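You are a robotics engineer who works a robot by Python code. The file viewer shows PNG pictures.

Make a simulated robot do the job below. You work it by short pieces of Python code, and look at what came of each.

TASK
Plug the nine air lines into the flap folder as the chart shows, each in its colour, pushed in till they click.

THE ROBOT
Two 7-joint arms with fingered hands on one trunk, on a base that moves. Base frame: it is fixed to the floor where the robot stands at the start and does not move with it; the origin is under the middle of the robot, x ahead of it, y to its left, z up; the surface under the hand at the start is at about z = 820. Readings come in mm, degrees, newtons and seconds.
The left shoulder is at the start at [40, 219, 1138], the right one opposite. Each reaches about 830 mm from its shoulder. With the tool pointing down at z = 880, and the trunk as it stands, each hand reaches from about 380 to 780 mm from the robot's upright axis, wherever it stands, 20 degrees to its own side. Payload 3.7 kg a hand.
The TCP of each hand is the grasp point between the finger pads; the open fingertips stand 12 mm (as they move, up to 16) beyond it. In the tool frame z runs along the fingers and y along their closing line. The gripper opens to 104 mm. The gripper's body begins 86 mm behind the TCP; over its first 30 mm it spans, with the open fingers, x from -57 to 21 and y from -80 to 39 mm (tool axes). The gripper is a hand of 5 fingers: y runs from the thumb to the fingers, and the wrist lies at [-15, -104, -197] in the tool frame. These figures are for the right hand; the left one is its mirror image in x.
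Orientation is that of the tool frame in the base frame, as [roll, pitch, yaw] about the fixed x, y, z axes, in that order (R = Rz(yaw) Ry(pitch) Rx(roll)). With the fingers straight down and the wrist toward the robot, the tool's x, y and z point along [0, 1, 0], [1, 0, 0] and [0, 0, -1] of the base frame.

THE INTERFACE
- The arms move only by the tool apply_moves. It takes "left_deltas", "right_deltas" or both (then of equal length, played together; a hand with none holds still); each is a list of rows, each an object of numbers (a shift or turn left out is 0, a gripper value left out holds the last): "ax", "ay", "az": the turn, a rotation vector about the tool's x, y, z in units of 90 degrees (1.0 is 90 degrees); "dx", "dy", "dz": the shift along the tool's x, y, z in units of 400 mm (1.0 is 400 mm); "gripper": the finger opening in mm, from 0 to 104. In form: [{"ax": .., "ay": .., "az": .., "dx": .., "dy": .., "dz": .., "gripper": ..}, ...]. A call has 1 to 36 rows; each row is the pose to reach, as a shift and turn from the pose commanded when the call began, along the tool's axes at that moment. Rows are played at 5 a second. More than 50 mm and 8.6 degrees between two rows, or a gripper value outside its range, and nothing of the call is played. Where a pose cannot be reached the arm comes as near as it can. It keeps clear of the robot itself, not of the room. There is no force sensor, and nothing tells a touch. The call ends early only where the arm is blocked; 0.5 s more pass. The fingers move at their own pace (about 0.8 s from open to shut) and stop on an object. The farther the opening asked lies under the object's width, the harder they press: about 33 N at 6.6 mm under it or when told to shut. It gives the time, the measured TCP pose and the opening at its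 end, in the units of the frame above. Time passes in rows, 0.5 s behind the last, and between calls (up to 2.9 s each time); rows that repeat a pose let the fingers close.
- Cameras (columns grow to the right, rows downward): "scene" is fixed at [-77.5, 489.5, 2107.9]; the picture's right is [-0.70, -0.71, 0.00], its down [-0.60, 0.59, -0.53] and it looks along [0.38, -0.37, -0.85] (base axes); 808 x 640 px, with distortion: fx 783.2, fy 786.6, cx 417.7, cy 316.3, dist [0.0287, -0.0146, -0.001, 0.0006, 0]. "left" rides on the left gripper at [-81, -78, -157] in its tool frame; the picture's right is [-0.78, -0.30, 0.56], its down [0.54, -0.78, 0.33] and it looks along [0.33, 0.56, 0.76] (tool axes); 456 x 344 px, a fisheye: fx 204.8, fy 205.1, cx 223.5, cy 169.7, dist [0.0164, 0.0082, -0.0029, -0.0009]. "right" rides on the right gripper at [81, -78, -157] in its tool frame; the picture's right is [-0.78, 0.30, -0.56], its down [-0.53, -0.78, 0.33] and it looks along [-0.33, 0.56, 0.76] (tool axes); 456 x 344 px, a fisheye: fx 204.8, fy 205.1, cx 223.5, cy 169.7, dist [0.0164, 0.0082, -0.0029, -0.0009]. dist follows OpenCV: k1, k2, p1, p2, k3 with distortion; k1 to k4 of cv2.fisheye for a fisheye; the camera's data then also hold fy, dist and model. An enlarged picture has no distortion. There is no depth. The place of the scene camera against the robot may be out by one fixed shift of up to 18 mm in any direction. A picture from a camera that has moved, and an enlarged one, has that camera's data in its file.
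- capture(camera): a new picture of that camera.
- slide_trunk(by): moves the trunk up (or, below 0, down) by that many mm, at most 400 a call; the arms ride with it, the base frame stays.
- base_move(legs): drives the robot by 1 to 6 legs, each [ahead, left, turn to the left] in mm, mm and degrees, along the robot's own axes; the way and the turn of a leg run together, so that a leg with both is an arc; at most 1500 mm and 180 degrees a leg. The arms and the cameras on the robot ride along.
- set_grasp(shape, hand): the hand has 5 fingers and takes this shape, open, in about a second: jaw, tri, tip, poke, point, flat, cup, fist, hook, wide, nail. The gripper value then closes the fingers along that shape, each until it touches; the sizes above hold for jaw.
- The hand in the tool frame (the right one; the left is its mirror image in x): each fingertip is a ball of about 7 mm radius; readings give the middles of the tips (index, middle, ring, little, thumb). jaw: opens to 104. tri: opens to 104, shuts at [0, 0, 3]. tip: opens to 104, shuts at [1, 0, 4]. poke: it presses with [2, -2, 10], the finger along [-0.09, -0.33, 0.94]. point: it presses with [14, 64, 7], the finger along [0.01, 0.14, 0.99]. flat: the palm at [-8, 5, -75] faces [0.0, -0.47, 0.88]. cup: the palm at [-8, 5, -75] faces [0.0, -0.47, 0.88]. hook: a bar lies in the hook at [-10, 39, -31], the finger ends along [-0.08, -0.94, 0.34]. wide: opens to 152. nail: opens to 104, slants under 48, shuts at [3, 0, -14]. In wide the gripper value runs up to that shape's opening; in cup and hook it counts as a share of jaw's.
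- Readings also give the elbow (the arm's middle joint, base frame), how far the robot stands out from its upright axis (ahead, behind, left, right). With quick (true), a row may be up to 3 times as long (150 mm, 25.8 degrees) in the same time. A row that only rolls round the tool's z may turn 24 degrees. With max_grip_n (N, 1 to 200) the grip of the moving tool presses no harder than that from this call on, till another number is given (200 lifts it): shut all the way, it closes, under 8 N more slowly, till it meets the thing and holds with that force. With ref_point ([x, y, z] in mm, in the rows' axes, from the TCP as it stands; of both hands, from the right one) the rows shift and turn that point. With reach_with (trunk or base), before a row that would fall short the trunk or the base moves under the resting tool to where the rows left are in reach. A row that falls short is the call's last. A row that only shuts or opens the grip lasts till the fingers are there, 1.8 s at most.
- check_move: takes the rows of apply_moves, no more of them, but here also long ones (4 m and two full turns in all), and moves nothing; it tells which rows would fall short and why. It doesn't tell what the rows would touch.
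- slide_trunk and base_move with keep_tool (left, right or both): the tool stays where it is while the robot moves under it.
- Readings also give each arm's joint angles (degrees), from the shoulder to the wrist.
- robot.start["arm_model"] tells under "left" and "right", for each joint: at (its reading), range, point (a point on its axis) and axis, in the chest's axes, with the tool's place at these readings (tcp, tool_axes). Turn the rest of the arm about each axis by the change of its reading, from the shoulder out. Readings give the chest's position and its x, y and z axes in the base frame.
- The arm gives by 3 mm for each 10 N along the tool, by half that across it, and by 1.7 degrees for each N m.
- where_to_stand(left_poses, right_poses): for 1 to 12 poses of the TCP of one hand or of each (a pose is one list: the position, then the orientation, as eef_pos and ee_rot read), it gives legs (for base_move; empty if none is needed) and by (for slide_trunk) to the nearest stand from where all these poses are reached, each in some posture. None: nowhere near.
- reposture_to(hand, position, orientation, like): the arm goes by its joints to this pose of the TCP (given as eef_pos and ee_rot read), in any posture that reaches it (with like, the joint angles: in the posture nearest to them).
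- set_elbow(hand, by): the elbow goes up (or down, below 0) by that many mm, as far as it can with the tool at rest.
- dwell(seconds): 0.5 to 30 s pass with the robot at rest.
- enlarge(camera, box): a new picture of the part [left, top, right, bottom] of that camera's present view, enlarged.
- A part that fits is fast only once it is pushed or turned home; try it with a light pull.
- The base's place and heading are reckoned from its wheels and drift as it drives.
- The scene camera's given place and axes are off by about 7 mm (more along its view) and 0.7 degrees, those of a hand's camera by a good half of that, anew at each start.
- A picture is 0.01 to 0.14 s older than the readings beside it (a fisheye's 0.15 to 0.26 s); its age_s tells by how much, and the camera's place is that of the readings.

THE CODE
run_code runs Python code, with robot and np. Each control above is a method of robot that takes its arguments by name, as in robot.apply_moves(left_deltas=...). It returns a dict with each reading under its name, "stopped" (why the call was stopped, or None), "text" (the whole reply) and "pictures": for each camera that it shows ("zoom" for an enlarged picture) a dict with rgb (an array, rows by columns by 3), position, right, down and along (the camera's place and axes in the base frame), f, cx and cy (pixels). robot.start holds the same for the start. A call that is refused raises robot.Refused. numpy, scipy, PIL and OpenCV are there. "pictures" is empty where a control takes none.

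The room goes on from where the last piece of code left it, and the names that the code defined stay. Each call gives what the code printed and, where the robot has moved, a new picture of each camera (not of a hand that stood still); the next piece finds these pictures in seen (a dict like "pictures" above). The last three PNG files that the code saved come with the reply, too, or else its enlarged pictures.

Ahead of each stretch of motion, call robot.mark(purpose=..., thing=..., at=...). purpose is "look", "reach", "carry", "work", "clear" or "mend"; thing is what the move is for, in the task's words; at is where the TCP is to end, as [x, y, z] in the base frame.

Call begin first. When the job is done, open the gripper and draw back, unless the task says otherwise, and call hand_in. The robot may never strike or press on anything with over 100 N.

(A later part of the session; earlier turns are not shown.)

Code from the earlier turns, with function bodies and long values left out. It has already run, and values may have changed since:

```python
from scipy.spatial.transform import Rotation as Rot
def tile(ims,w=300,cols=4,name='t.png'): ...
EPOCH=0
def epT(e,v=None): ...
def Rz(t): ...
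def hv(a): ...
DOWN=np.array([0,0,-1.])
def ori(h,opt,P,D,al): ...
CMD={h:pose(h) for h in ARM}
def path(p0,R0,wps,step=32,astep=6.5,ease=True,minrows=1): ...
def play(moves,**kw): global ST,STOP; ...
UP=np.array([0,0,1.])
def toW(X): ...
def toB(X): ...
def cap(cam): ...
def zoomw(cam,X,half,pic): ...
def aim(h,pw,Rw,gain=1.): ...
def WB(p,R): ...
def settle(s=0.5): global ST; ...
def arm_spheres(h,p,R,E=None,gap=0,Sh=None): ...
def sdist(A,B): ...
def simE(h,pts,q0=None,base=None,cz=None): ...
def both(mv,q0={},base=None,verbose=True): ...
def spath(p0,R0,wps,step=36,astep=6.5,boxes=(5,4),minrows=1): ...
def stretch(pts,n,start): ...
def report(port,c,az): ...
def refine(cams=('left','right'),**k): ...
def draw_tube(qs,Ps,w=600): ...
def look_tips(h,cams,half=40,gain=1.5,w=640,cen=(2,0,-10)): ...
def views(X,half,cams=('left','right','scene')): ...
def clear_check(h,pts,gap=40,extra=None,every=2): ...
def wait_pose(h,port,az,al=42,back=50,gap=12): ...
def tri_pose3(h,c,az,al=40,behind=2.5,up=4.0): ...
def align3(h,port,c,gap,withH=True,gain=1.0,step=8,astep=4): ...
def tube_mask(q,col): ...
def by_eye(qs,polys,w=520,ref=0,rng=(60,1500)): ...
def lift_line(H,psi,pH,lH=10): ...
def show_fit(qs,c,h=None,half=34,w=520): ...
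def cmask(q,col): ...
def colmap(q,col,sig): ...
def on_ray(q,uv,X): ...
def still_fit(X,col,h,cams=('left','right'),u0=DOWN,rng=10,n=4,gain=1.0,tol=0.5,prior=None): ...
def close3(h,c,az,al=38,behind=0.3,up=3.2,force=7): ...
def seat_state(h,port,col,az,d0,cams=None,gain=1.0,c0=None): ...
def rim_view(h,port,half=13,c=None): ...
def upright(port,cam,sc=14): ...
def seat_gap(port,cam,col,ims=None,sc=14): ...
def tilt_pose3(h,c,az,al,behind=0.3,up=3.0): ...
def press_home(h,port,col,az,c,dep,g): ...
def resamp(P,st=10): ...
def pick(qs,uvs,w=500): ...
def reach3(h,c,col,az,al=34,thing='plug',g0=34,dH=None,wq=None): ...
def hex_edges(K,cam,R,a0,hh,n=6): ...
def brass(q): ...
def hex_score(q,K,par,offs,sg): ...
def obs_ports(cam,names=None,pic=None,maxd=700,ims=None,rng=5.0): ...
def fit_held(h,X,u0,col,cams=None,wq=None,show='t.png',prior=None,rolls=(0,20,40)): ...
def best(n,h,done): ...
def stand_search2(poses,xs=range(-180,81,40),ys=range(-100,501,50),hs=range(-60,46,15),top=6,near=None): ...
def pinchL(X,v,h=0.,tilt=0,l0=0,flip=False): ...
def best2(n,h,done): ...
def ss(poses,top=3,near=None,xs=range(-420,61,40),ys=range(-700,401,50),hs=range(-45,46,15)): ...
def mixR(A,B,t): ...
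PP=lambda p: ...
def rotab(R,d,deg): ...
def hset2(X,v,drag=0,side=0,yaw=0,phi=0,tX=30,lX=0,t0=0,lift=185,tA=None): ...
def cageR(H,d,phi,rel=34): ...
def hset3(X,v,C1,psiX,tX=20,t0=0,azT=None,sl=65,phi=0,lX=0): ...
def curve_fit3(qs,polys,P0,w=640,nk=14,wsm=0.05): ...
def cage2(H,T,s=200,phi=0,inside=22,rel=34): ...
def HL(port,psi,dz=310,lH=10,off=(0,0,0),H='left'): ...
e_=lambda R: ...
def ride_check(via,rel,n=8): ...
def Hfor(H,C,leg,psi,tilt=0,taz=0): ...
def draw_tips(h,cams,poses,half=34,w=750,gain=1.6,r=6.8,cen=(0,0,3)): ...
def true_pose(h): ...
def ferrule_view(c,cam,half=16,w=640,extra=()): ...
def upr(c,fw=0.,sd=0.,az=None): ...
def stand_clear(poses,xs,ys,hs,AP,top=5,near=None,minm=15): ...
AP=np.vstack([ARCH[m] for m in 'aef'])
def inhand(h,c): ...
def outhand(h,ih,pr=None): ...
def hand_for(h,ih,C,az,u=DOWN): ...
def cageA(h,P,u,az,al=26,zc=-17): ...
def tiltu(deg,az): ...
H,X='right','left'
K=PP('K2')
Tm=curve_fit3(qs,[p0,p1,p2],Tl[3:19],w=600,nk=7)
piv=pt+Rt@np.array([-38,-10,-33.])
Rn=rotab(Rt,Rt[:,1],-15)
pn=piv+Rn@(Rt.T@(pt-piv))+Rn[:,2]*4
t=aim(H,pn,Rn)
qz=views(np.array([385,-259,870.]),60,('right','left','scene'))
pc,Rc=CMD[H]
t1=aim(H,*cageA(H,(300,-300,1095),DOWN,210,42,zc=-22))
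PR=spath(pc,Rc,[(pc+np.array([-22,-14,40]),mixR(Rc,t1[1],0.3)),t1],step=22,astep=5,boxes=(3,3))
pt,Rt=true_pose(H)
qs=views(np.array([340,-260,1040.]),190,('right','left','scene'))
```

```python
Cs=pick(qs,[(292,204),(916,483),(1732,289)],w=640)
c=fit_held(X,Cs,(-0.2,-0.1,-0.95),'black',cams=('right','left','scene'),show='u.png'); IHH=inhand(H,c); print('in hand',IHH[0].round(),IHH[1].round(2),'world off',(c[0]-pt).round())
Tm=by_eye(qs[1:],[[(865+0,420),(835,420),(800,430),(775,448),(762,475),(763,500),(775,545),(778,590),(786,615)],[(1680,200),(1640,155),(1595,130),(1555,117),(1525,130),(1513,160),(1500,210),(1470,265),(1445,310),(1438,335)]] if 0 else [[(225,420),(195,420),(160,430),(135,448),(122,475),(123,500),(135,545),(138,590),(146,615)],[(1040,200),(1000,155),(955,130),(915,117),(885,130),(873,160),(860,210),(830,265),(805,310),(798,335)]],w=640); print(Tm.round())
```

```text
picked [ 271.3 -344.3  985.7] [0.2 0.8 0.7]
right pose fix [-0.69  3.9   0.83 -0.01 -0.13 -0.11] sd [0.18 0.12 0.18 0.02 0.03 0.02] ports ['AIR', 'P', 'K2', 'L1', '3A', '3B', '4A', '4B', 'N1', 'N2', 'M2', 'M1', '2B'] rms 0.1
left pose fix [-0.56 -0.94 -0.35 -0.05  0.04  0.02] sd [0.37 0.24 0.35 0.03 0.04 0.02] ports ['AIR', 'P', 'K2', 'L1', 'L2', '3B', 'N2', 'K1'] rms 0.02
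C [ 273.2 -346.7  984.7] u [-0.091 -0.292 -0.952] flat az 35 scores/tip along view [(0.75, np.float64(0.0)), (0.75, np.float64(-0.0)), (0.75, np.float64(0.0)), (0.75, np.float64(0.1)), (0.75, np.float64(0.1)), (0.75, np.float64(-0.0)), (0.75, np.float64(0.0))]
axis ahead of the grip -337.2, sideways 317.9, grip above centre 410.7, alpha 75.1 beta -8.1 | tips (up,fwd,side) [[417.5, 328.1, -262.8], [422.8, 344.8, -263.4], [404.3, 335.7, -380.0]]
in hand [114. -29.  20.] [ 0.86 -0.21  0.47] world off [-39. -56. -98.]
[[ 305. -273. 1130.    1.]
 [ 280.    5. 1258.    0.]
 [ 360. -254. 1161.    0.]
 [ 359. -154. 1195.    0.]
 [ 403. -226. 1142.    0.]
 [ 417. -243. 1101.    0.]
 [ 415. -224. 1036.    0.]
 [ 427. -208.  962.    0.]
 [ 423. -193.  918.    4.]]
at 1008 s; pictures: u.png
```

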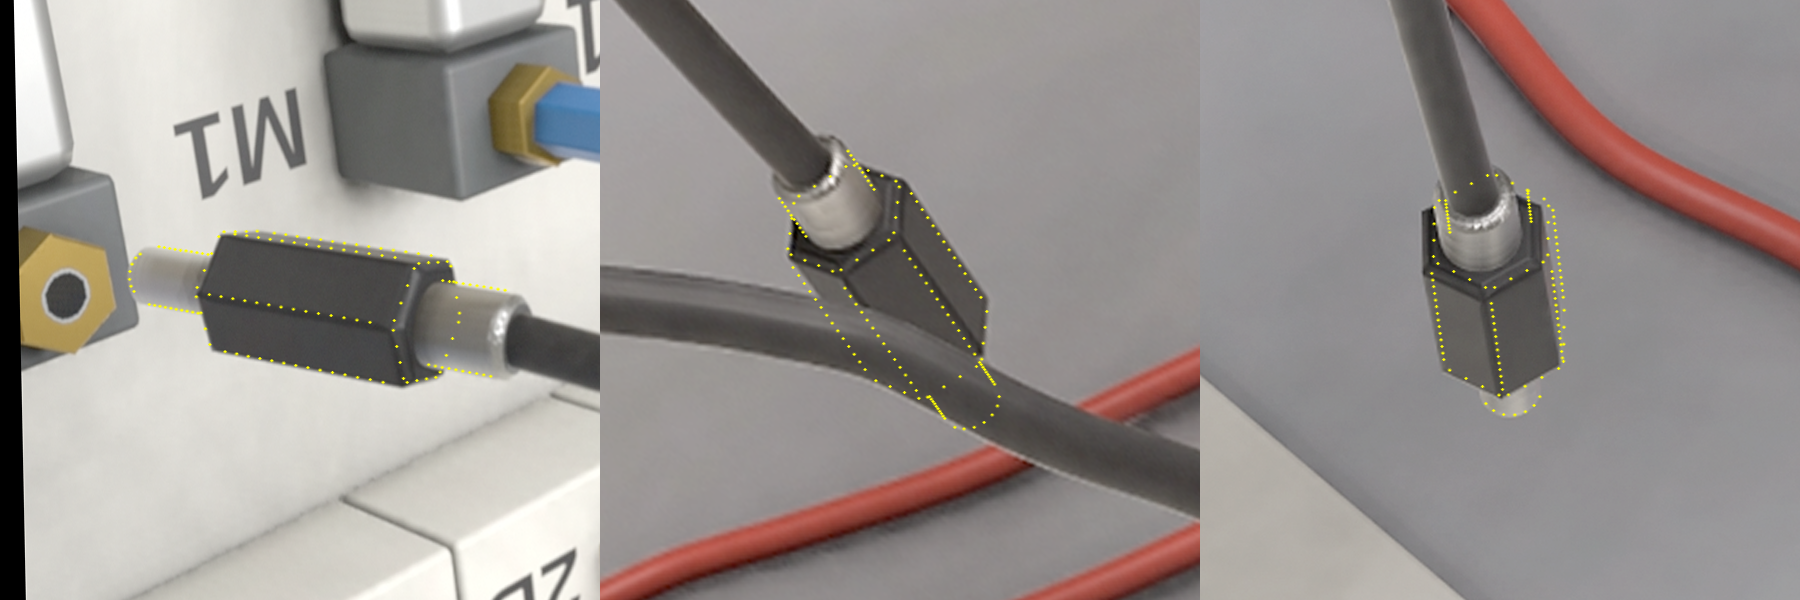

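```python
pc,Rc=CMD[H]; Re,_=epT(EPOCH)
def RA(h,az,al): return Re.T@ori(h,'A',DOWN,-hv(az),al)
wps=[(toB(np.array([268,-245,1148.])),RA(H,208,48)),(toB(np.array([255,-130,1162.])),RA(H,206,48)),(toB(np.array([250,-30,1115.])),RA(H,204,42)),(toB(np.array([250,15,1068.])),RA(H,203,38))]
PR=spath(pc,Rc,wps,step=24,boxes=(4,3))
AZ=122; p,R=wait_pose(X,'K2',AZ,38,70); tI=WB(p+np.array([15,55,15]),R); PL=path(*CMD[X],[(tI[0]+np.array([70,50,130]),mixR(CMD[X][1],tI[1],0.6)),tI],step=26); PL=stretch(PL,len(PR),CMD[X])
both({H:PR,X:PL}); print([round(o[2]) for o in simE(H,PR)],[round(o[2]) for o in simE(X,PL)]); clear_check(H,PR,gap=0); clear_check(X,PL,gap=50)
print([round(np.linalg.norm((toW(p)+np.array([-35,-35,0])+np.arange(-125,-30,8)[:,None]*UP)[:,None]-AP[None],axis=2).min()) for p,R in PR])
```

```text
right 22 rows; min margin 34 end 34 jump 6 q [90, 11, -76, 108, 60, -52, -25] elbow [ 177. -417. 1132.]
left 22 rows; min margin 13 end 20 jump 8 q [42, 76, -33, 93, 141, -95, -146] elbow [ -66.  369. 1072.]
  arms gap 87 at row 21 spheres [17, 3] end 87
[39, 39, 38, 37, 36, 36, 36, 36, 36, 36, 37, 37, 37, 36, 36, 36, 36, 35, 35, 35, 34, 34] [13, 15, 17, 18, 20, 21, 23, 24, 25, 24, 22, 21, 21, 20, 18, 19, 18, 19, 18, 20, 20, 20]
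right (tube, chart/knob, lowest): [(-49, 356, 1034), (-52, 380, 1047), (-58, 417, 1068), (-59, 420, 1076), (-73, 404, 1077), (-96, 388, 1101), (-75, 366, 1111), (-60, 342, 1113), (-50, 320, 1086), (-43, 305, 1064), (-41, 302, 1058)]
left (tube, chart/knob, lowest): [(-247, 378, 1113), (-236, 372, 1098), (-223, 366, 1087), (-211, 360, 1082), (-202, 355, 1072), (-196, 350, 1053), (-182, 340, 1045), (-156, 330, 1036), (-127, 320, 1021), (-103, 314, 992), (-95, 312, 977)]
[116, 114, 110, 106, 99, 88, 69, 48, 28, 16, 28, 48, 69, 89, 108, 126, 143, 145, 138, 133, 131, 130]
at 1008 s; pictures: none, as the robot has not moved
```

```python
wps=[(toB(np.array([262,-245,1152.])),RA(H,208,48)),(toB(np.array([246,-130,1168.])),RA(H,206,48)),(toB(np.array([248,-30,1118.])),RA(H,204,42)),(toB(np.array([250,10,1068.])),RA(H,203,38))]
PR=spath(pc,Rc,wps,step=24,boxes=(4,3)); PL=stretch(PL,len(PR),CMD[X])
robot.mark(purpose='carry',thing='second black plug to K2',at=wps[-1][0].tolist())
play({H:(PR,None),X:(PL,list(np.maximum(np.linspace(95,0,len(PL)),34)))}); settle(0.8); refine()
qs=views(np.array([225,20,970.]),110,('right','left','scene')); tile([q_['rgb'] for q_ in qs],640,3,'t.png')
qw=views(np.array([380,-130,1010.]),170,('scene','left','right')); tile([q_['rgb'] for q_ in qw],640,3,'u.png')
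```

```text
t 1012.6 stopped None
right [ 252.8   14.6 1070. ] err [ 0.  -1.2  2. ] [-0.1  0.1  0.1] gap 0.2 tips [4.7, -9.7, -2.3] [-6.8, 5.0, -0.3] q [93, 12, -78, 109, 62, -50, -24] elbow [174.6, -429.2, 1142.7] cz 1124.5
left [208.3 151.3 987.2] err [-1.2 -2.7  0.8] [-0.1  0.1  0. ] gap 34.8 tips [-7.9, 23.8, 4.2] [-0.2, -24.9, 3.3] q [28, 63, -5, 94, 130, -106, -135] elbow [-52.6, 341.4, 1004.6] cz 1124.5
left pose fix [ 0.25 -0.57  0.27  0.08 -0.06 -0.05] sd [0.25 0.2  0.27 0.03 0.03 0.03] ports ['AIR', 'K2', 'L1', 'L2', 'K1', '1B', 'M2'] rms 0.1
right pose fix [ 0.3   2.32  1.17  0.   -0.04 -0.13] sd [0.18 0.29 0.31 0.05 0.04 0.03] ports ['AIR', 'P', 'K2', 'L1', 'L2', 'K1', '1B'] rms 0.08
at 1013 s; pictures: scene, right, left, t.png, u.png
```

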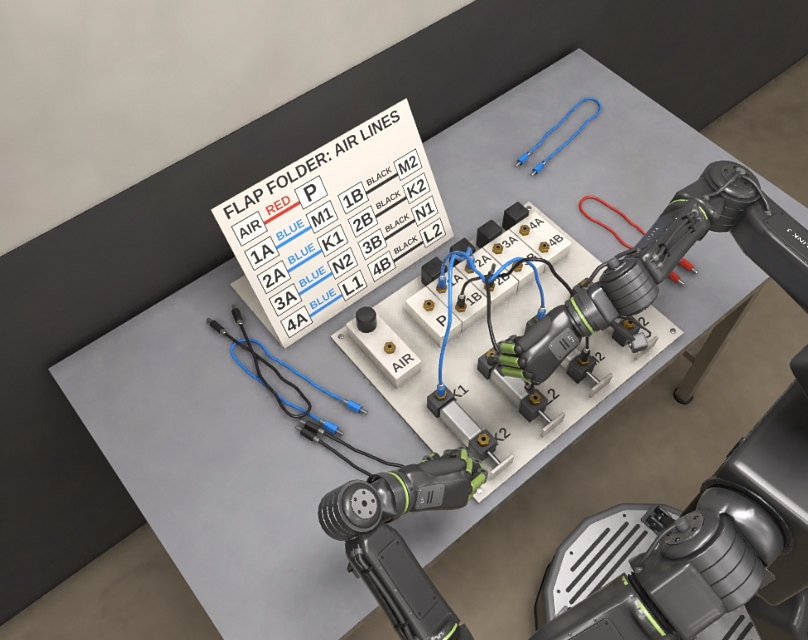

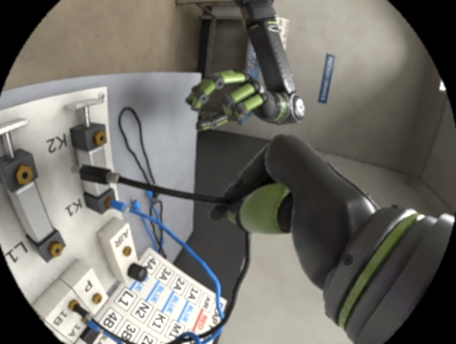

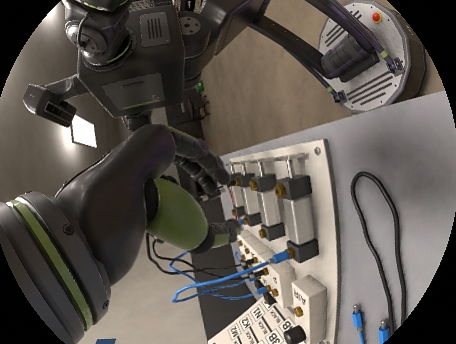

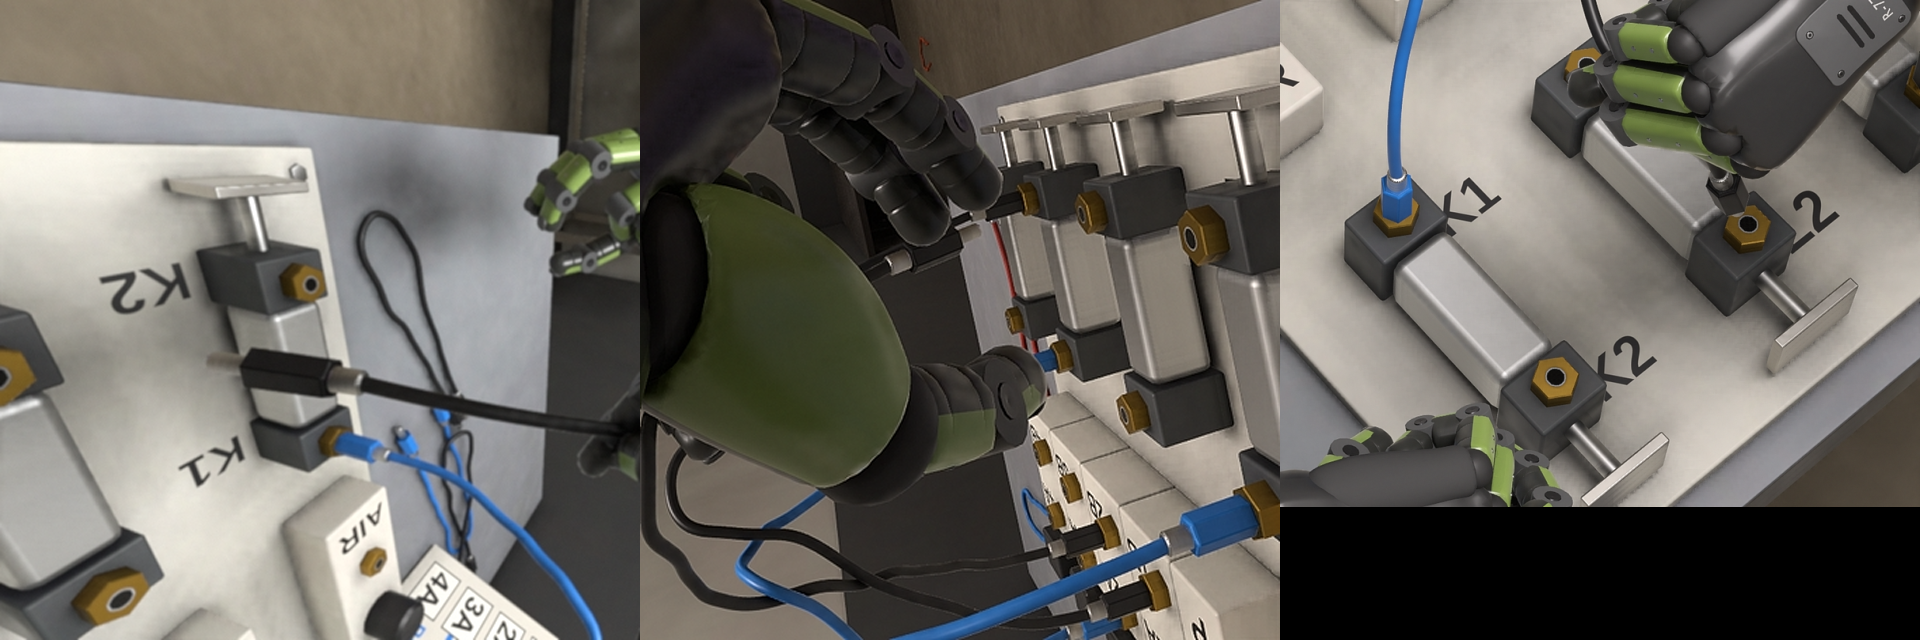

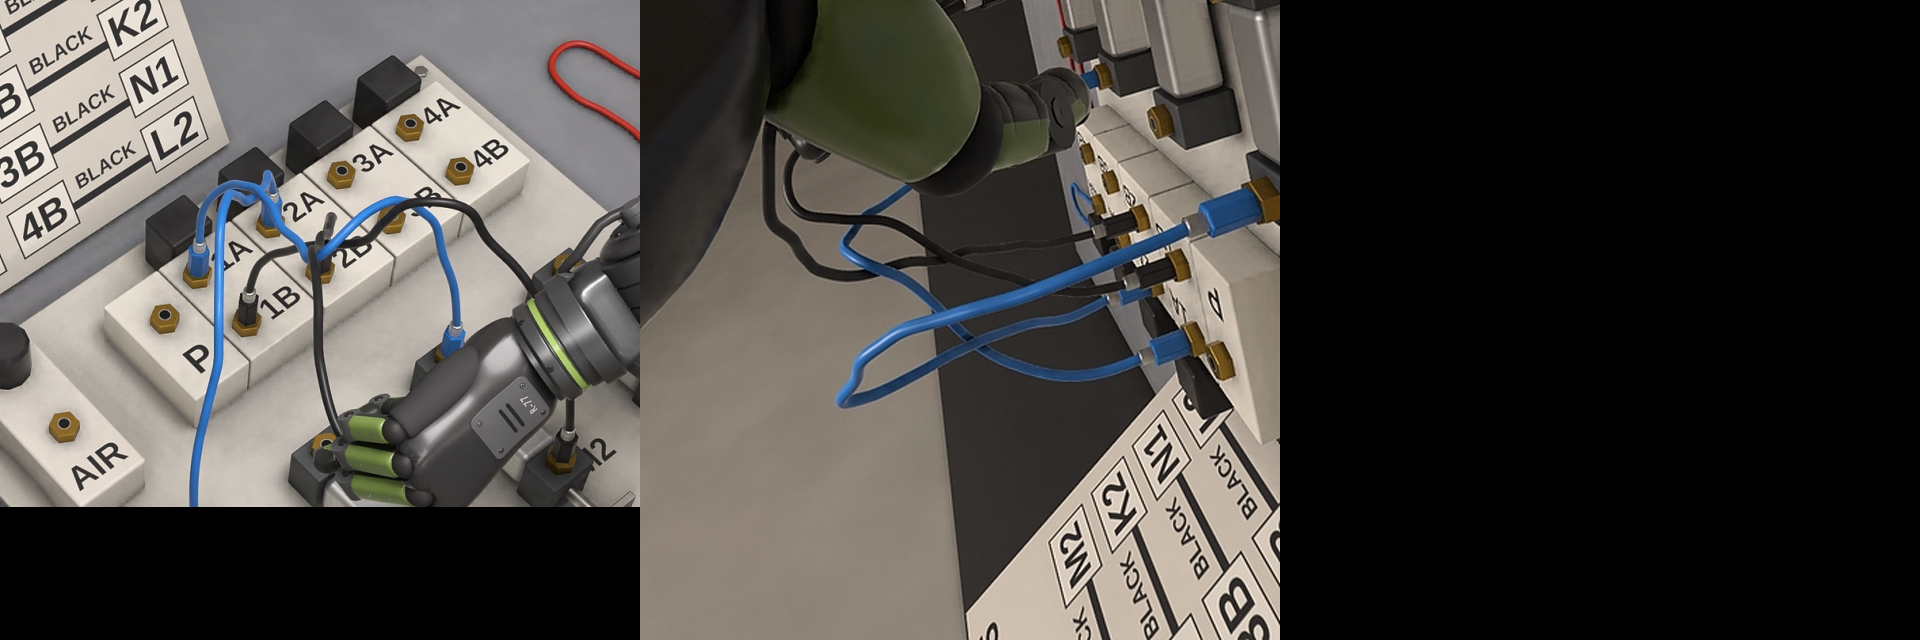

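```python
Cs=pick(qs,[(288,371),(935,248),(1727,192)],w=640)
c=fit_held(X,Cs,(-0.1,-0.25,-0.95),'black',cams=('right','left','scene'),wq=[1,0.6,0.4],show='u.png'); IHH=inhand(H,c); pt,Rt=true_pose(H); print('in hand',IHH[0].round(),IHH[1].round(2))
cg=pt+Rt@[0,0,-22]; d0=c[0]-cg; print(d0.round())
def turn_to(a,b,gain=1.):
    a=a/np.linalg.norm(a); b=np.array(b,float)/np.linalg.norm(b); r=np.cross(a,b); return Rot.from_rotvec(r/np.linalg.norm(r)*np.arcsin(np.linalg.norm(r))*gain).as_matrix()
for yaw in (0,-12):
    d1=np.array([-8,6,-126.]); d1*=np.linalg.norm(d0)/np.linalg.norm(d1); Q=Rz(np.radians(yaw))@turn_to(d0,d1,1.15); Rn=Q@Rt; G=K+UP*40; pn=G-d1+Rn[:,2]*22
    t=aim(H,pn,Rn); PR=spath(*CMD[H],[t],step=16,astep=5,boxes=(3,3)); print(pn.round(),Rn[:,2].round(2),(Q@c[1]).round(2)); both({H:PR}); clear_check(H,PR,gap=0)
    S=arm_spheres(H,pn,Rn); print('  to I',round(sdist(S,arm_spheres(X,*tri_pose3(X,(G,DOWN),AZ,34,0.3,3.8),None,28))[0]),'cam',S[24].round())
```

```text
picked [207.9 -41.7 968.3] [0.5 0.4 0.2]
C [207.8 -41.3 970.7] u [-0.109 -0.288 -0.951] flat az 27 scores/tip along view [(0.82, np.float64(0.0)), (0.82, np.float64(0.0)), (0.82, np.float64(0.0)), (0.82, np.float64(0.0)), (0.82, np.float64(0.0)), (0.82, np.float64(0.0)), (0.82, np.float64(0.0))]
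axis ahead of the grip 150.7, sideways 80.3, grip above centre 67.5, alpha 49.2 beta 13.9 | tips (up,fwd,side) [[56.4, -157.0, -60.7], [67.5, -144.4, -58.5], [73.7, -151.8, -106.6]]
in hand [114. -30.  16.] [ 0.88 -0.22  0.42]
[ -25.  -43. -113.]
[ 248.   49. 1041.] [ 0.82  0.49 -0.29] [ 0.06  0.17 -0.98]
right 10 rows; min margin 22 end 29 jump 9 q [63, 11, -75, 113, 8, -36, -7] elbow [ 146. -414.  988.]
  arms gap 57 at row 9 spheres [17, 3] end 57
right (tube, chart/knob, lowest): [(-39, 301, 1056), (-39, 296, 1040), (-36, 291, 978), (-34, 287, 920), (-32, 287, 928)]
  to I 28 cam [116. -81. 987.  22.]
[ 250.   45. 1041.] [ 0.9   0.31 -0.29] [ 0.09  0.16 -0.98]
right 11 rows; min margin 28 end 29 jump 9 q [64, 6, -79, 115, -5, -54, 4] elbow [ 150. -387.  991.]
  arms gap 50 at row 10 spheres [17, 3] end 50
right (tube, chart/knob, lowest): [(-39, 302, 1058), (-38, 299, 1053), (-38, 295, 1015), (-36, 290, 966), (-34, 287, 939), (-34, 286, 931)]
  to I 26 cam [ 94. -55. 987.  22.]
at 1013 s; pictures: u.png
```

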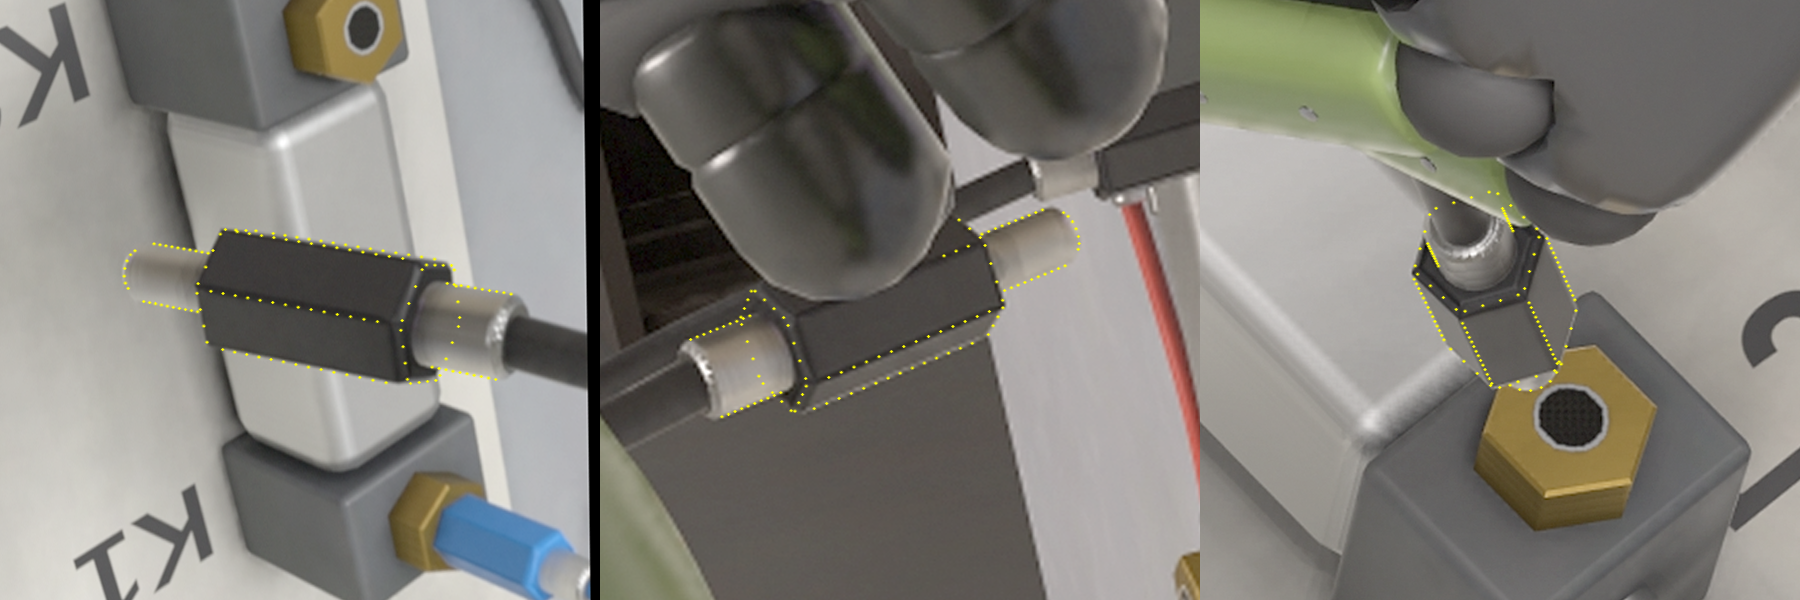

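```python
d1=np.array([-10,-3,-126.]); d1*=np.linalg.norm(d0)/np.linalg.norm(d1); Q=Rz(np.radians(-8))@turn_to(d0,d1,1.08); Rn=Q@Rt; G=K+UP*43; pn=G-d1+Rn[:,2]*22
t=aim(H,pn,Rn); PR=spath(*CMD[H],[t],step=16,astep=5,boxes=(3,3)); both({H:PR}); clear_check(H,PR,gap=0)
robot.mark(purpose='carry',thing='second black plug over K2',at=t[0].tolist())
play({H:(PR,None)}); settle(0.8); refine()
cg_=outhand(H,IHH); c=fit_held(X,cg_[0],cg_[1],'black',cams=('left','right','scene'),wq=[1,1,0.4]); report('K2',c,AZ)
```

```text
right 9 rows; min margin 29 end 29 jump 10 q [71, 6, -80, 113, 8, -51, 0] elbow [ 164. -388. 1028.]
  arms gap 42 at row 8 spheres [17, 3] end 42
right (tube, chart/knob, lowest): [(-39, 302, 1058), (-39, 298, 1052), (-40, 291, 1007), (-40, 287, 977), (-40, 286, 968)]
t 1015.5 stopped None
right [ 254.6   61.6 1040.6] err [-0.6  0.2  0.5] [-0.   0.2  0.3] gap 0.2 tips [4.7, -9.7, -2.3] [-6.8, 5.0, -0.3] q [70, 5, -78, 112, 9, -51, -3] elbow [160.2, -385.4, 1020.7] cz 1124.5
left pose fix [ 0.34 -0.74  0.22  0.09 -0.06 -0.04] sd [0.26 0.2  0.27 0.03 0.03 0.03] ports ['AIR', 'K2', 'L1', 'K1', 'L2', '1B', 'M2'] rms 0.14
right pose fix [ 0.78  2.61  2.85  0.16 -0.01 -0.04] sd [0.23 0.52 0.51 0.08 0.07 0.07] ports ['AIR', 'P', 'K2', 'K1'] rms 0.12
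C [222.2  41.1 925.6] u [-0.068 -0.112 -0.991] flat az 15 scores/tip along view [(0.47, np.float64(0.0)), (0.39, np.float64(-30.0)), (0.38, np.float64(-5.7)), (0.37, np.float64(-5.7)), (0.37, np.float64(-14.2)), (0.37, np.float64(-14.2)), (0.36, np.float64(-19.7))]
axis ahead of the grip 90.3, sideways 32.6, grip above centre 70.2, alpha 41.5 beta 6.4 | tips (up,fwd,side) [[61.3, -95.9, -9.6], [74.2, -84.8, -8.7], [73.0, -91.5, -57.3]]
K2 tip: forward 3.49 sideways -4.73 height 14.72 | lean forward 3.4 sideways -6.7
at 1016 s; pictures: scene, right, t.png
```

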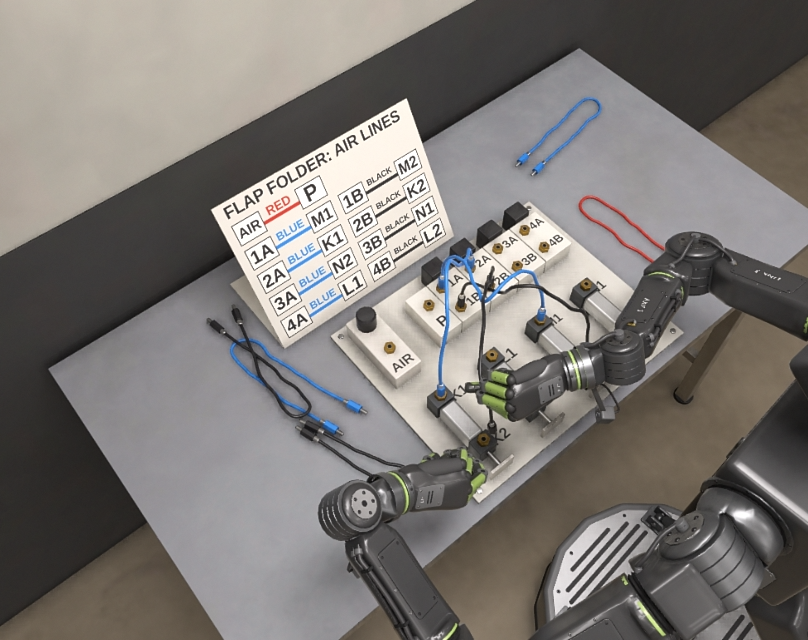

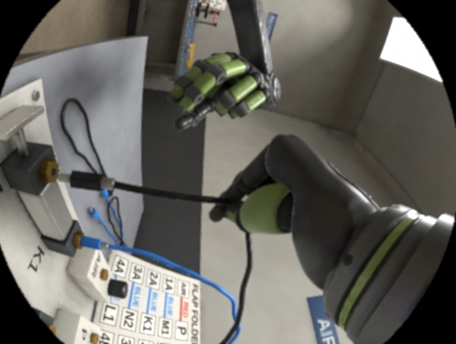

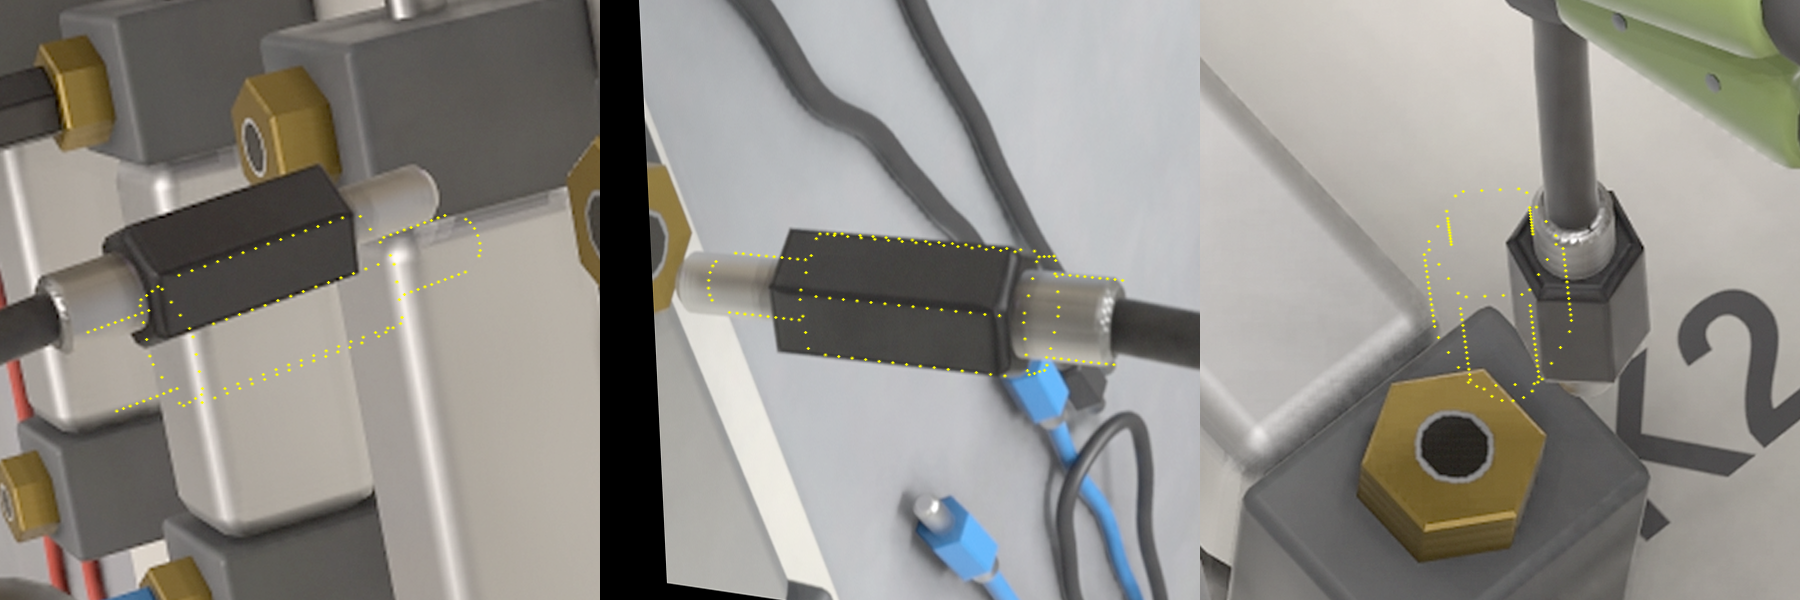

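```python
qs=[zoomw(cm,cg_[0]+2*cg_[1],34,cap(cm))[1] for cm in ('left','right','scene')]
Cs=pick(qs,[(240,252),(897,300),(1578,295)],w=600)
c=fit_held(X,Cs,(0,0,-1),'black',cams=('left','right','scene'),wq=[1,1,0.4]); report('K2',c,AZ)
```

```text
picked [211.9  43.  925.3] [5.5 3.4 7.8]
C [215.6  35.1 927.1] u [-0.055 -0.107 -0.993] flat az 7 scores/tip along view [(0.89, np.float64(0.0)), (0.88, np.float64(-0.0)), (0.88, np.float64(-0.1)), (0.88, np.float64(-0.1)), (0.88, np.float64(-0.1)), (0.83, np.float64(-0.3)), (0.62, np.float64(-4.7))]
axis ahead of the grip 91.9, sideways 42.4, grip above centre 69.5, alpha 41.6 beta 5.7 | tips (up,fwd,side) [[60.9, -97.4, -19.3], [73.8, -86.4, -18.5], [72.0, -93.0, -67.1]]
K2 tip: forward 5.19 sideways -13.14 height 16.18 | lean forward 3.5 sideways -5.9
at 1016 s; pictures: t.png
```

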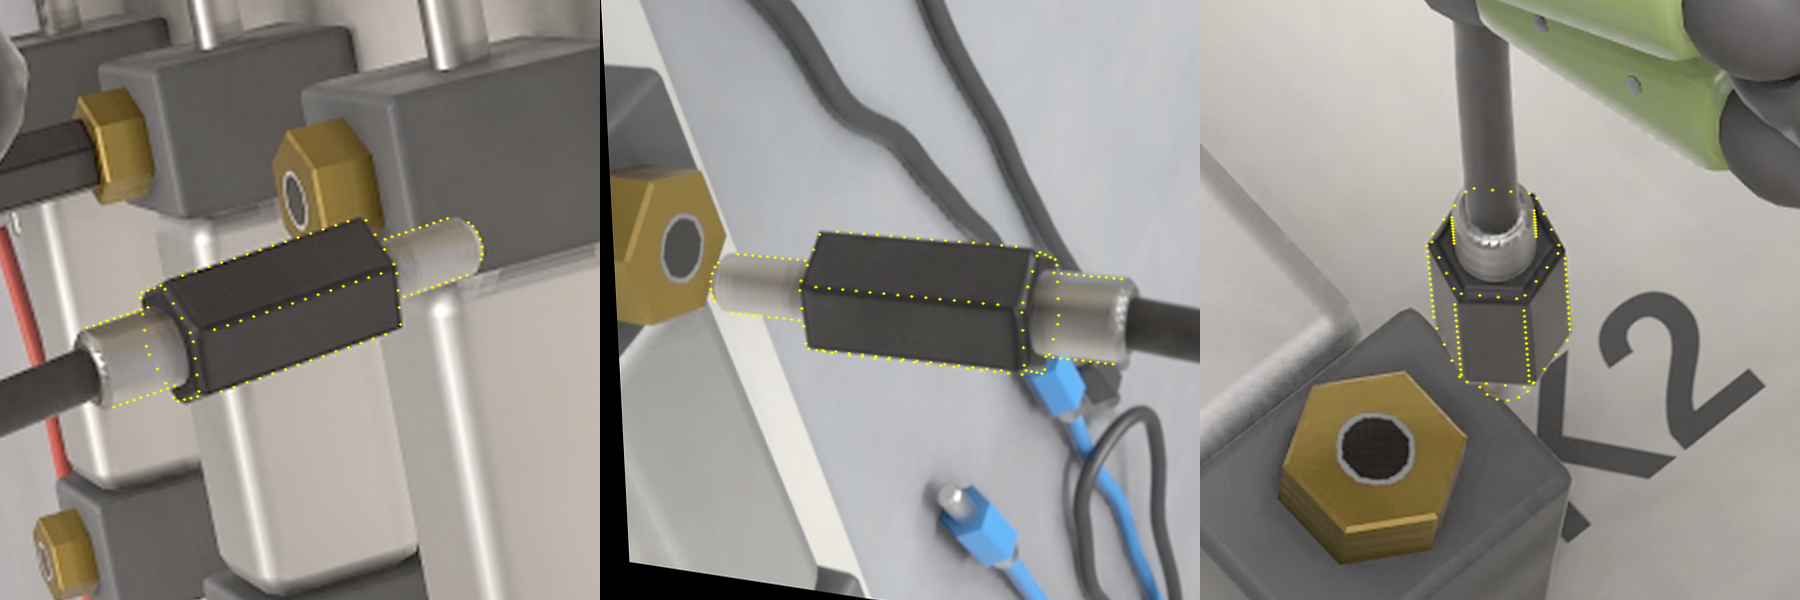

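```python
def place_by_H(H,c,G,u=DOWN,gain=1.15):
    pt,Rt=true_pose(H); Q=turn_to(c[1],u,gain); Q1=turn_to(c[1],u,1.0+0.3*(gain-1)); return aim(H,G+Q1@(pt-c[0]),Q@Rt)
G=K+UP*37; tH=place_by_H(H,c,G); PR=spath(*CMD[H],[tH],step=10,astep=4,boxes=(3,2))
t=aim(X,*tri_pose3(X,(G,DOWN),AZ,34,0.3,3.8)); z=t[1][:,2]; PL=path(*CMD[X],[(t[0]-z*40,t[1]),t],step=18); n=len(PL)
both({H:PR,X:PL}); print(len(PR),n,[round(o[2]) for o in simE(X,PL)]); clear_check(X,PL,gap=30)
robot.mark(purpose='reach',thing='second black plug, for K2',at=t[0].tolist())
play({H:(PR,None),X:(PL,list(np.linspace(34,28,n)))}); settle(0.5)
c=fit_held(X,G,DOWN,'black'); report('K2',c,AZ)
```

```text
right 5 rows; min margin 29 end 30 jump 5 q [64, 8, -79, 114, -6, -45, 4] elbow [ 148. -398.  990.]
left 9 rows; min margin 12 end 29 jump 4 q [31, 62, -27, 102, 129, -83, -143] elbow [ -42.  340. 1001.]
  arms gap 23 at row 3 spheres [17, 3] end 27
5 9 [12, 17, 21, 26, 28, 29, 29, 29, 29]
left (tube, chart/knob, lowest): [(-88, 315, 954), (-60, 305, 959), (-38, 296, 942), (-18, 282, 924), (-10, 271, 915)]
t 1018.6 stopped None
right [ 256.1   56.9 1037.2] err [ 0.9  0.1 -0.4] [-0.3  0.1 -0.3] gap 0.2 tips [4.7, -9.7, -2.3] [-6.8, 5.0, -0.3] q [62, 6, -77, 114, -4, -46, 1] elbow [146.6, -397.2, 981.6] cz 1124.2
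left [224.5  54.  924.9] err [ 0.  -1.4 -0.1] [-0.2 -0.2  0.3] gap 26.3 tips [-8.3, 21.4, 4.1] [-0.3, -21.4, 3.3] q [24, 52, -11, 102, 120, -93, -136] elbow [-38.7, 309.6, 956.5] cz 1124.2
left pose fix [ 0.11 -0.27  0.32  0.06  0.04 -0.06] sd [0.18 0.43 0.28 0.05 0.06 0.03] ports ['K2', 'L2', 'L1', '2B', '3B'] rms 0.08
right pose fix [ 0.17  1.66  4.04  0.12 -0.08  0.05] sd [0.73 0.74 0.76 0.14 0.13 0.12] ports ['K2'] rms 0.04
C [222.1  40.  921.4] u [-0.023 -0.055 -0.998] flat az 5 scores/tip along view [(0.87, np.float64(0.0)), (0.87, np.float64(-0.0)), (0.87, np.float64(-0.0)), (0.87, np.float64(0.0)), (0.87, np.float64(-0.0)), (0.87, np.float64(-0.0)), (0.87, np.float64(-0.0))]
axis ahead of the grip 3.7, sideways 2.6, grip above centre 2.6, alpha 35.8 beta 3.1 | tips (up,fwd,side) [[-5.7, -8.9, 18.6], [9.4, 0.7, 18.6], [3.6, -4.9, -23.7]]
K2 tip: forward 3.77 sideways -3.49 height 10.37 | lean forward 2.0 sideways -2.8
at 1019 s; pictures: scene, right, left, t.png
```

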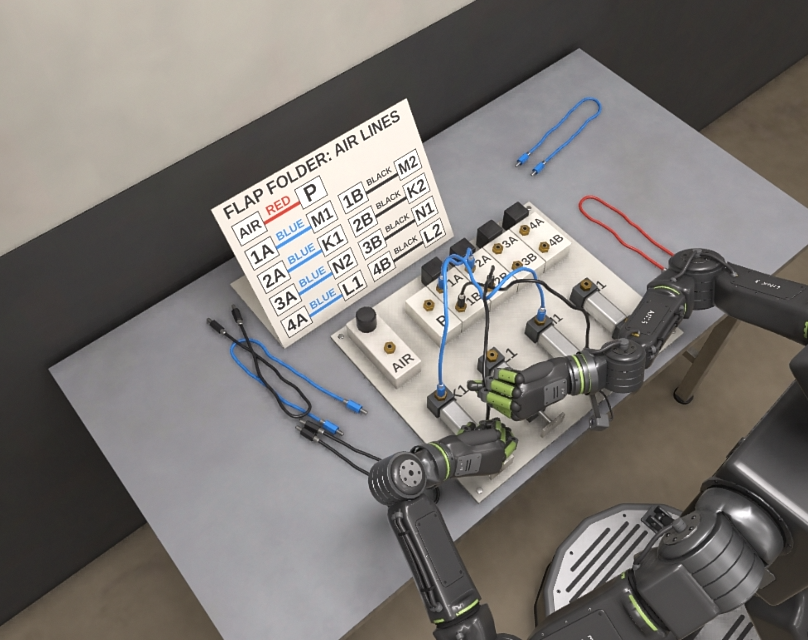

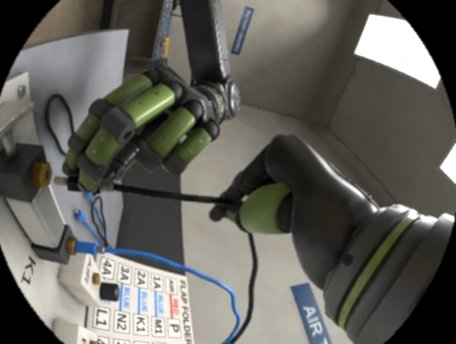

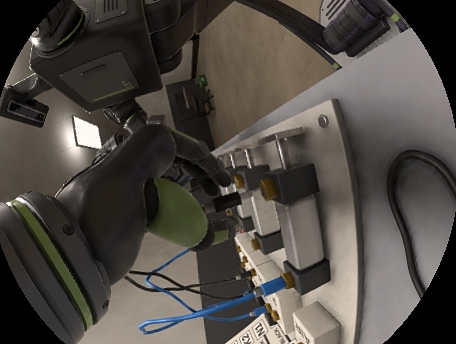

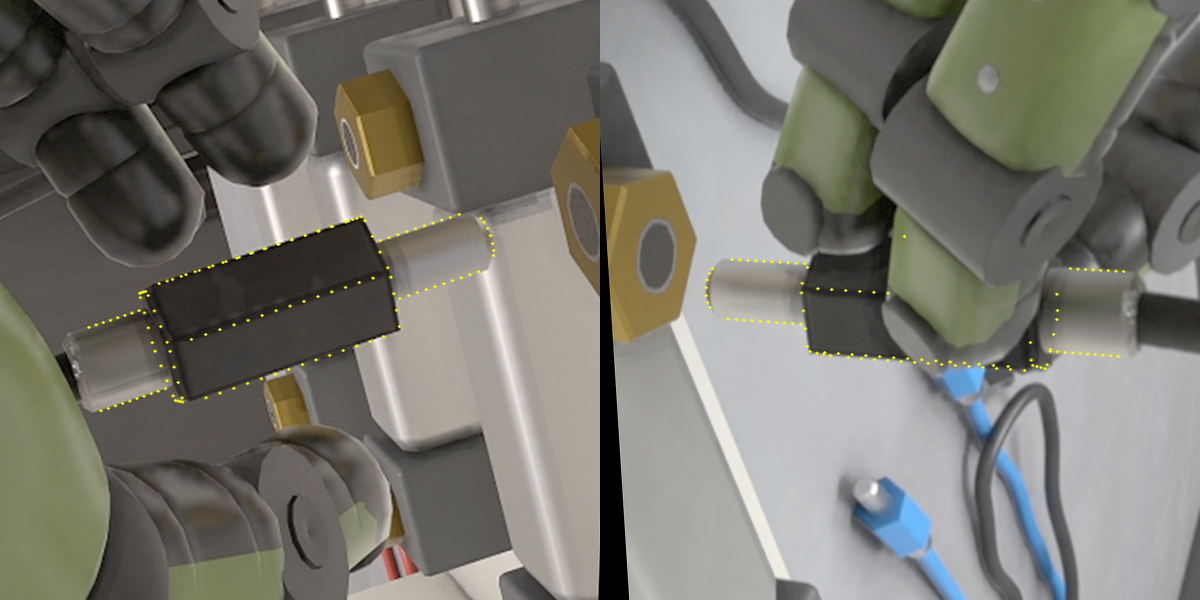

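```python
close3(X,c,AZ,al=34,behind=0.0,up=3.8)
c=fit_held(X,c[0],c[1],'black'); report('K2',c,AZ)
```

```text
last shift [-0.3 -4.4  1.5]
t 1020.4 stopped None
left [224.3  49.8 926.8] err [ 0.1 -1.2  0.3] [-0.2 -0.2  0.3] gap 7.2 tips [-9.3, 11.1, 4.9] [-0.2, -12.9, 3.3] q [24, 52, -12, 103, 120, -92, -135] elbow [-37.7, 306.9, 952.4] cz 1124.2
left pose fix [ 0.49 -0.43  0.01  0.06  0.12 -0.08] sd [0.18 0.43 0.28 0.05 0.06 0.03] ports ['K2', 'L2', 'L1', '2B', '3B'] rms 0.09
right pose fix [ 0.17  1.64  4.03  0.12 -0.08  0.05] sd [0.73 0.74 0.76 0.14 0.13 0.12] ports ['K2'] rms 0.04
C [223.4  39.1 921.5] u [ 0.035 -0.132 -0.991] flat az 18 scores/tip along view [(0.83, np.float64(0.0)), (0.83, np.float64(-0.0)), (0.83, np.float64(-0.0)), (0.82, np.float64(-0.0)), (0.82, np.float64(0.0)), (0.82, np.float64(0.1)), (0.82, np.float64(0.1))]
axis ahead of the grip 1.6, sideways -0.2, grip above centre 4.5, alpha 41.3 beta 2.7 | tips (up,fwd,side) [[-2.6, -7.7, 10.3], [9.8, 2.7, 11.4], [5.0, -3.0, -12.0]]
K2 tip: forward 7.84 sideways -2.73 height 10.64 | lean forward 7.5 sideways -2.3
at 1021 s; pictures: scene, left, t.png
```

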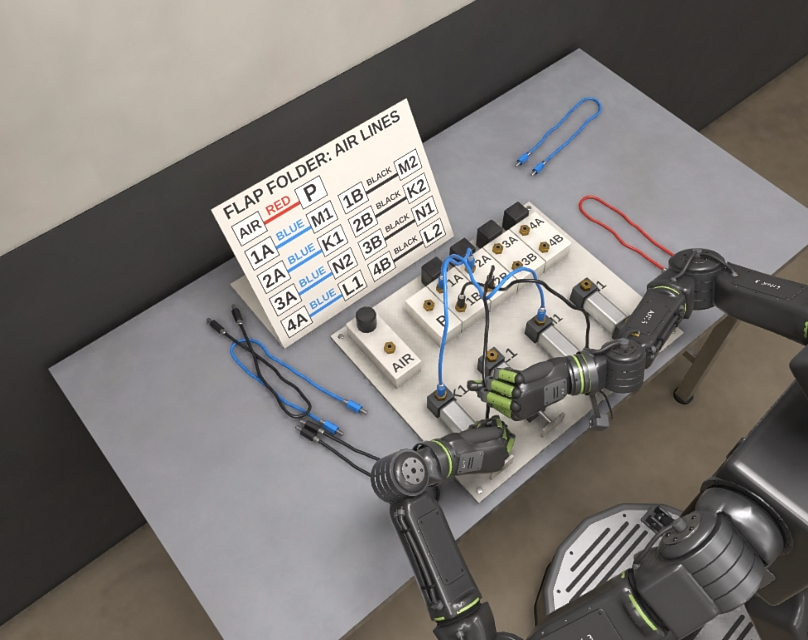

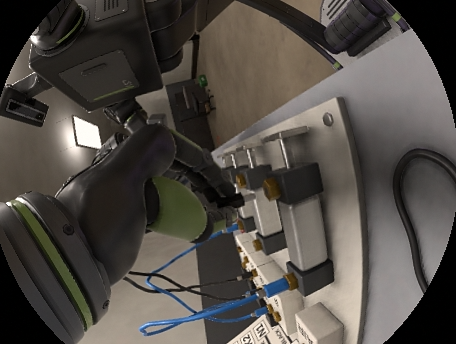

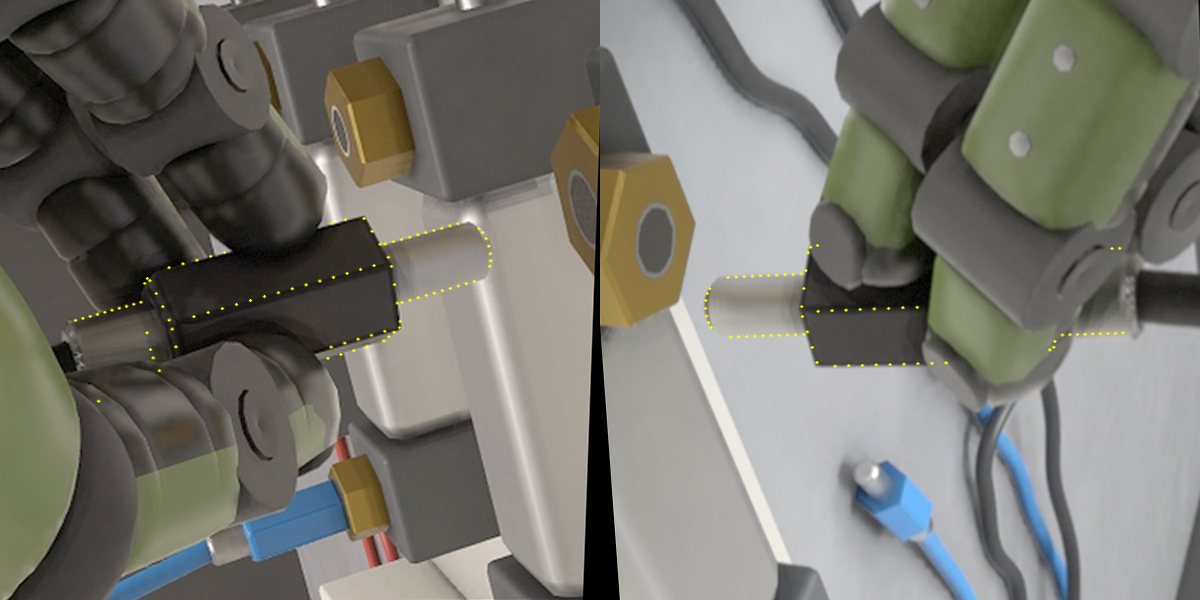

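```python
mv,(Cn,un)=align3(X,'K2',c,3.2,step=5,astep=3)
robot.mark(purpose='carry',thing='black plug over K2',at=mv[X][0][-1][0].tolist())
play(mv); settle(.5)
c=fit_held(X,Cn,DOWN,'black'); report('K2',c,AZ)
```

```text
t 1022.4 stopped None
left [222.1  53.5 918.9] err [-1.4 -1.1 -1.1] [ 0.  -0.1  0.1] gap 5.6 tips [-10.5, 8.7, 3.3] [-0.1, -12.5, 3.4] q [28, 53, -15, 104, 116, -94, -130] elbow [-28.5, 312.1, 963.9] cz 1124.2
right [ 257.2   58.2 1031.9] err [ 2.1 -0.1  1.3] [-0.3 -0.  -0.1] gap 0.2 tips [4.7, -9.7, -2.3] [-6.8, 5.0, -0.3] q [62, 7, -78, 113, -6, -45, 1] elbow [140.6, -395.8, 976.3] cz 1124.2
left pose fix [-0.13  0.07 -0.84  0.02  0.12 -0.06] sd [0.22 0.56 0.37 0.07 0.1  0.04] ports ['K2', 'L1', '2B', '3B'] rms 0.13
right no ports
C [222.1  40.6 913.5] u [ 0.011 -0.065 -0.998] flat az 10 scores/tip along view [(0.66, np.float64(0.0)), (0.66, np.float64(-0.0)), (0.66, np.float64(-0.0)), (0.66, np.float64(-0.0)), (0.66, np.float64(-0.0)), (0.65, np.float64(0.1)), (0.64, np.float64(-0.0))]
axis ahead of the grip 4.4, sideways 0.7, grip above centre 5.0, alpha 44.7 beta 3.9 | tips (up,fwd,side) [[-2.8, -12.8, 7.7], [9.7, 0.3, 10.5], [5.9, -5.4, -12.9]]
K2 tip: forward 3.98 sideways -2.62 height 2.50 | lean forward 3.5 sideways -1.4
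at 1023 s; pictures: scene, right, left, t.png
```

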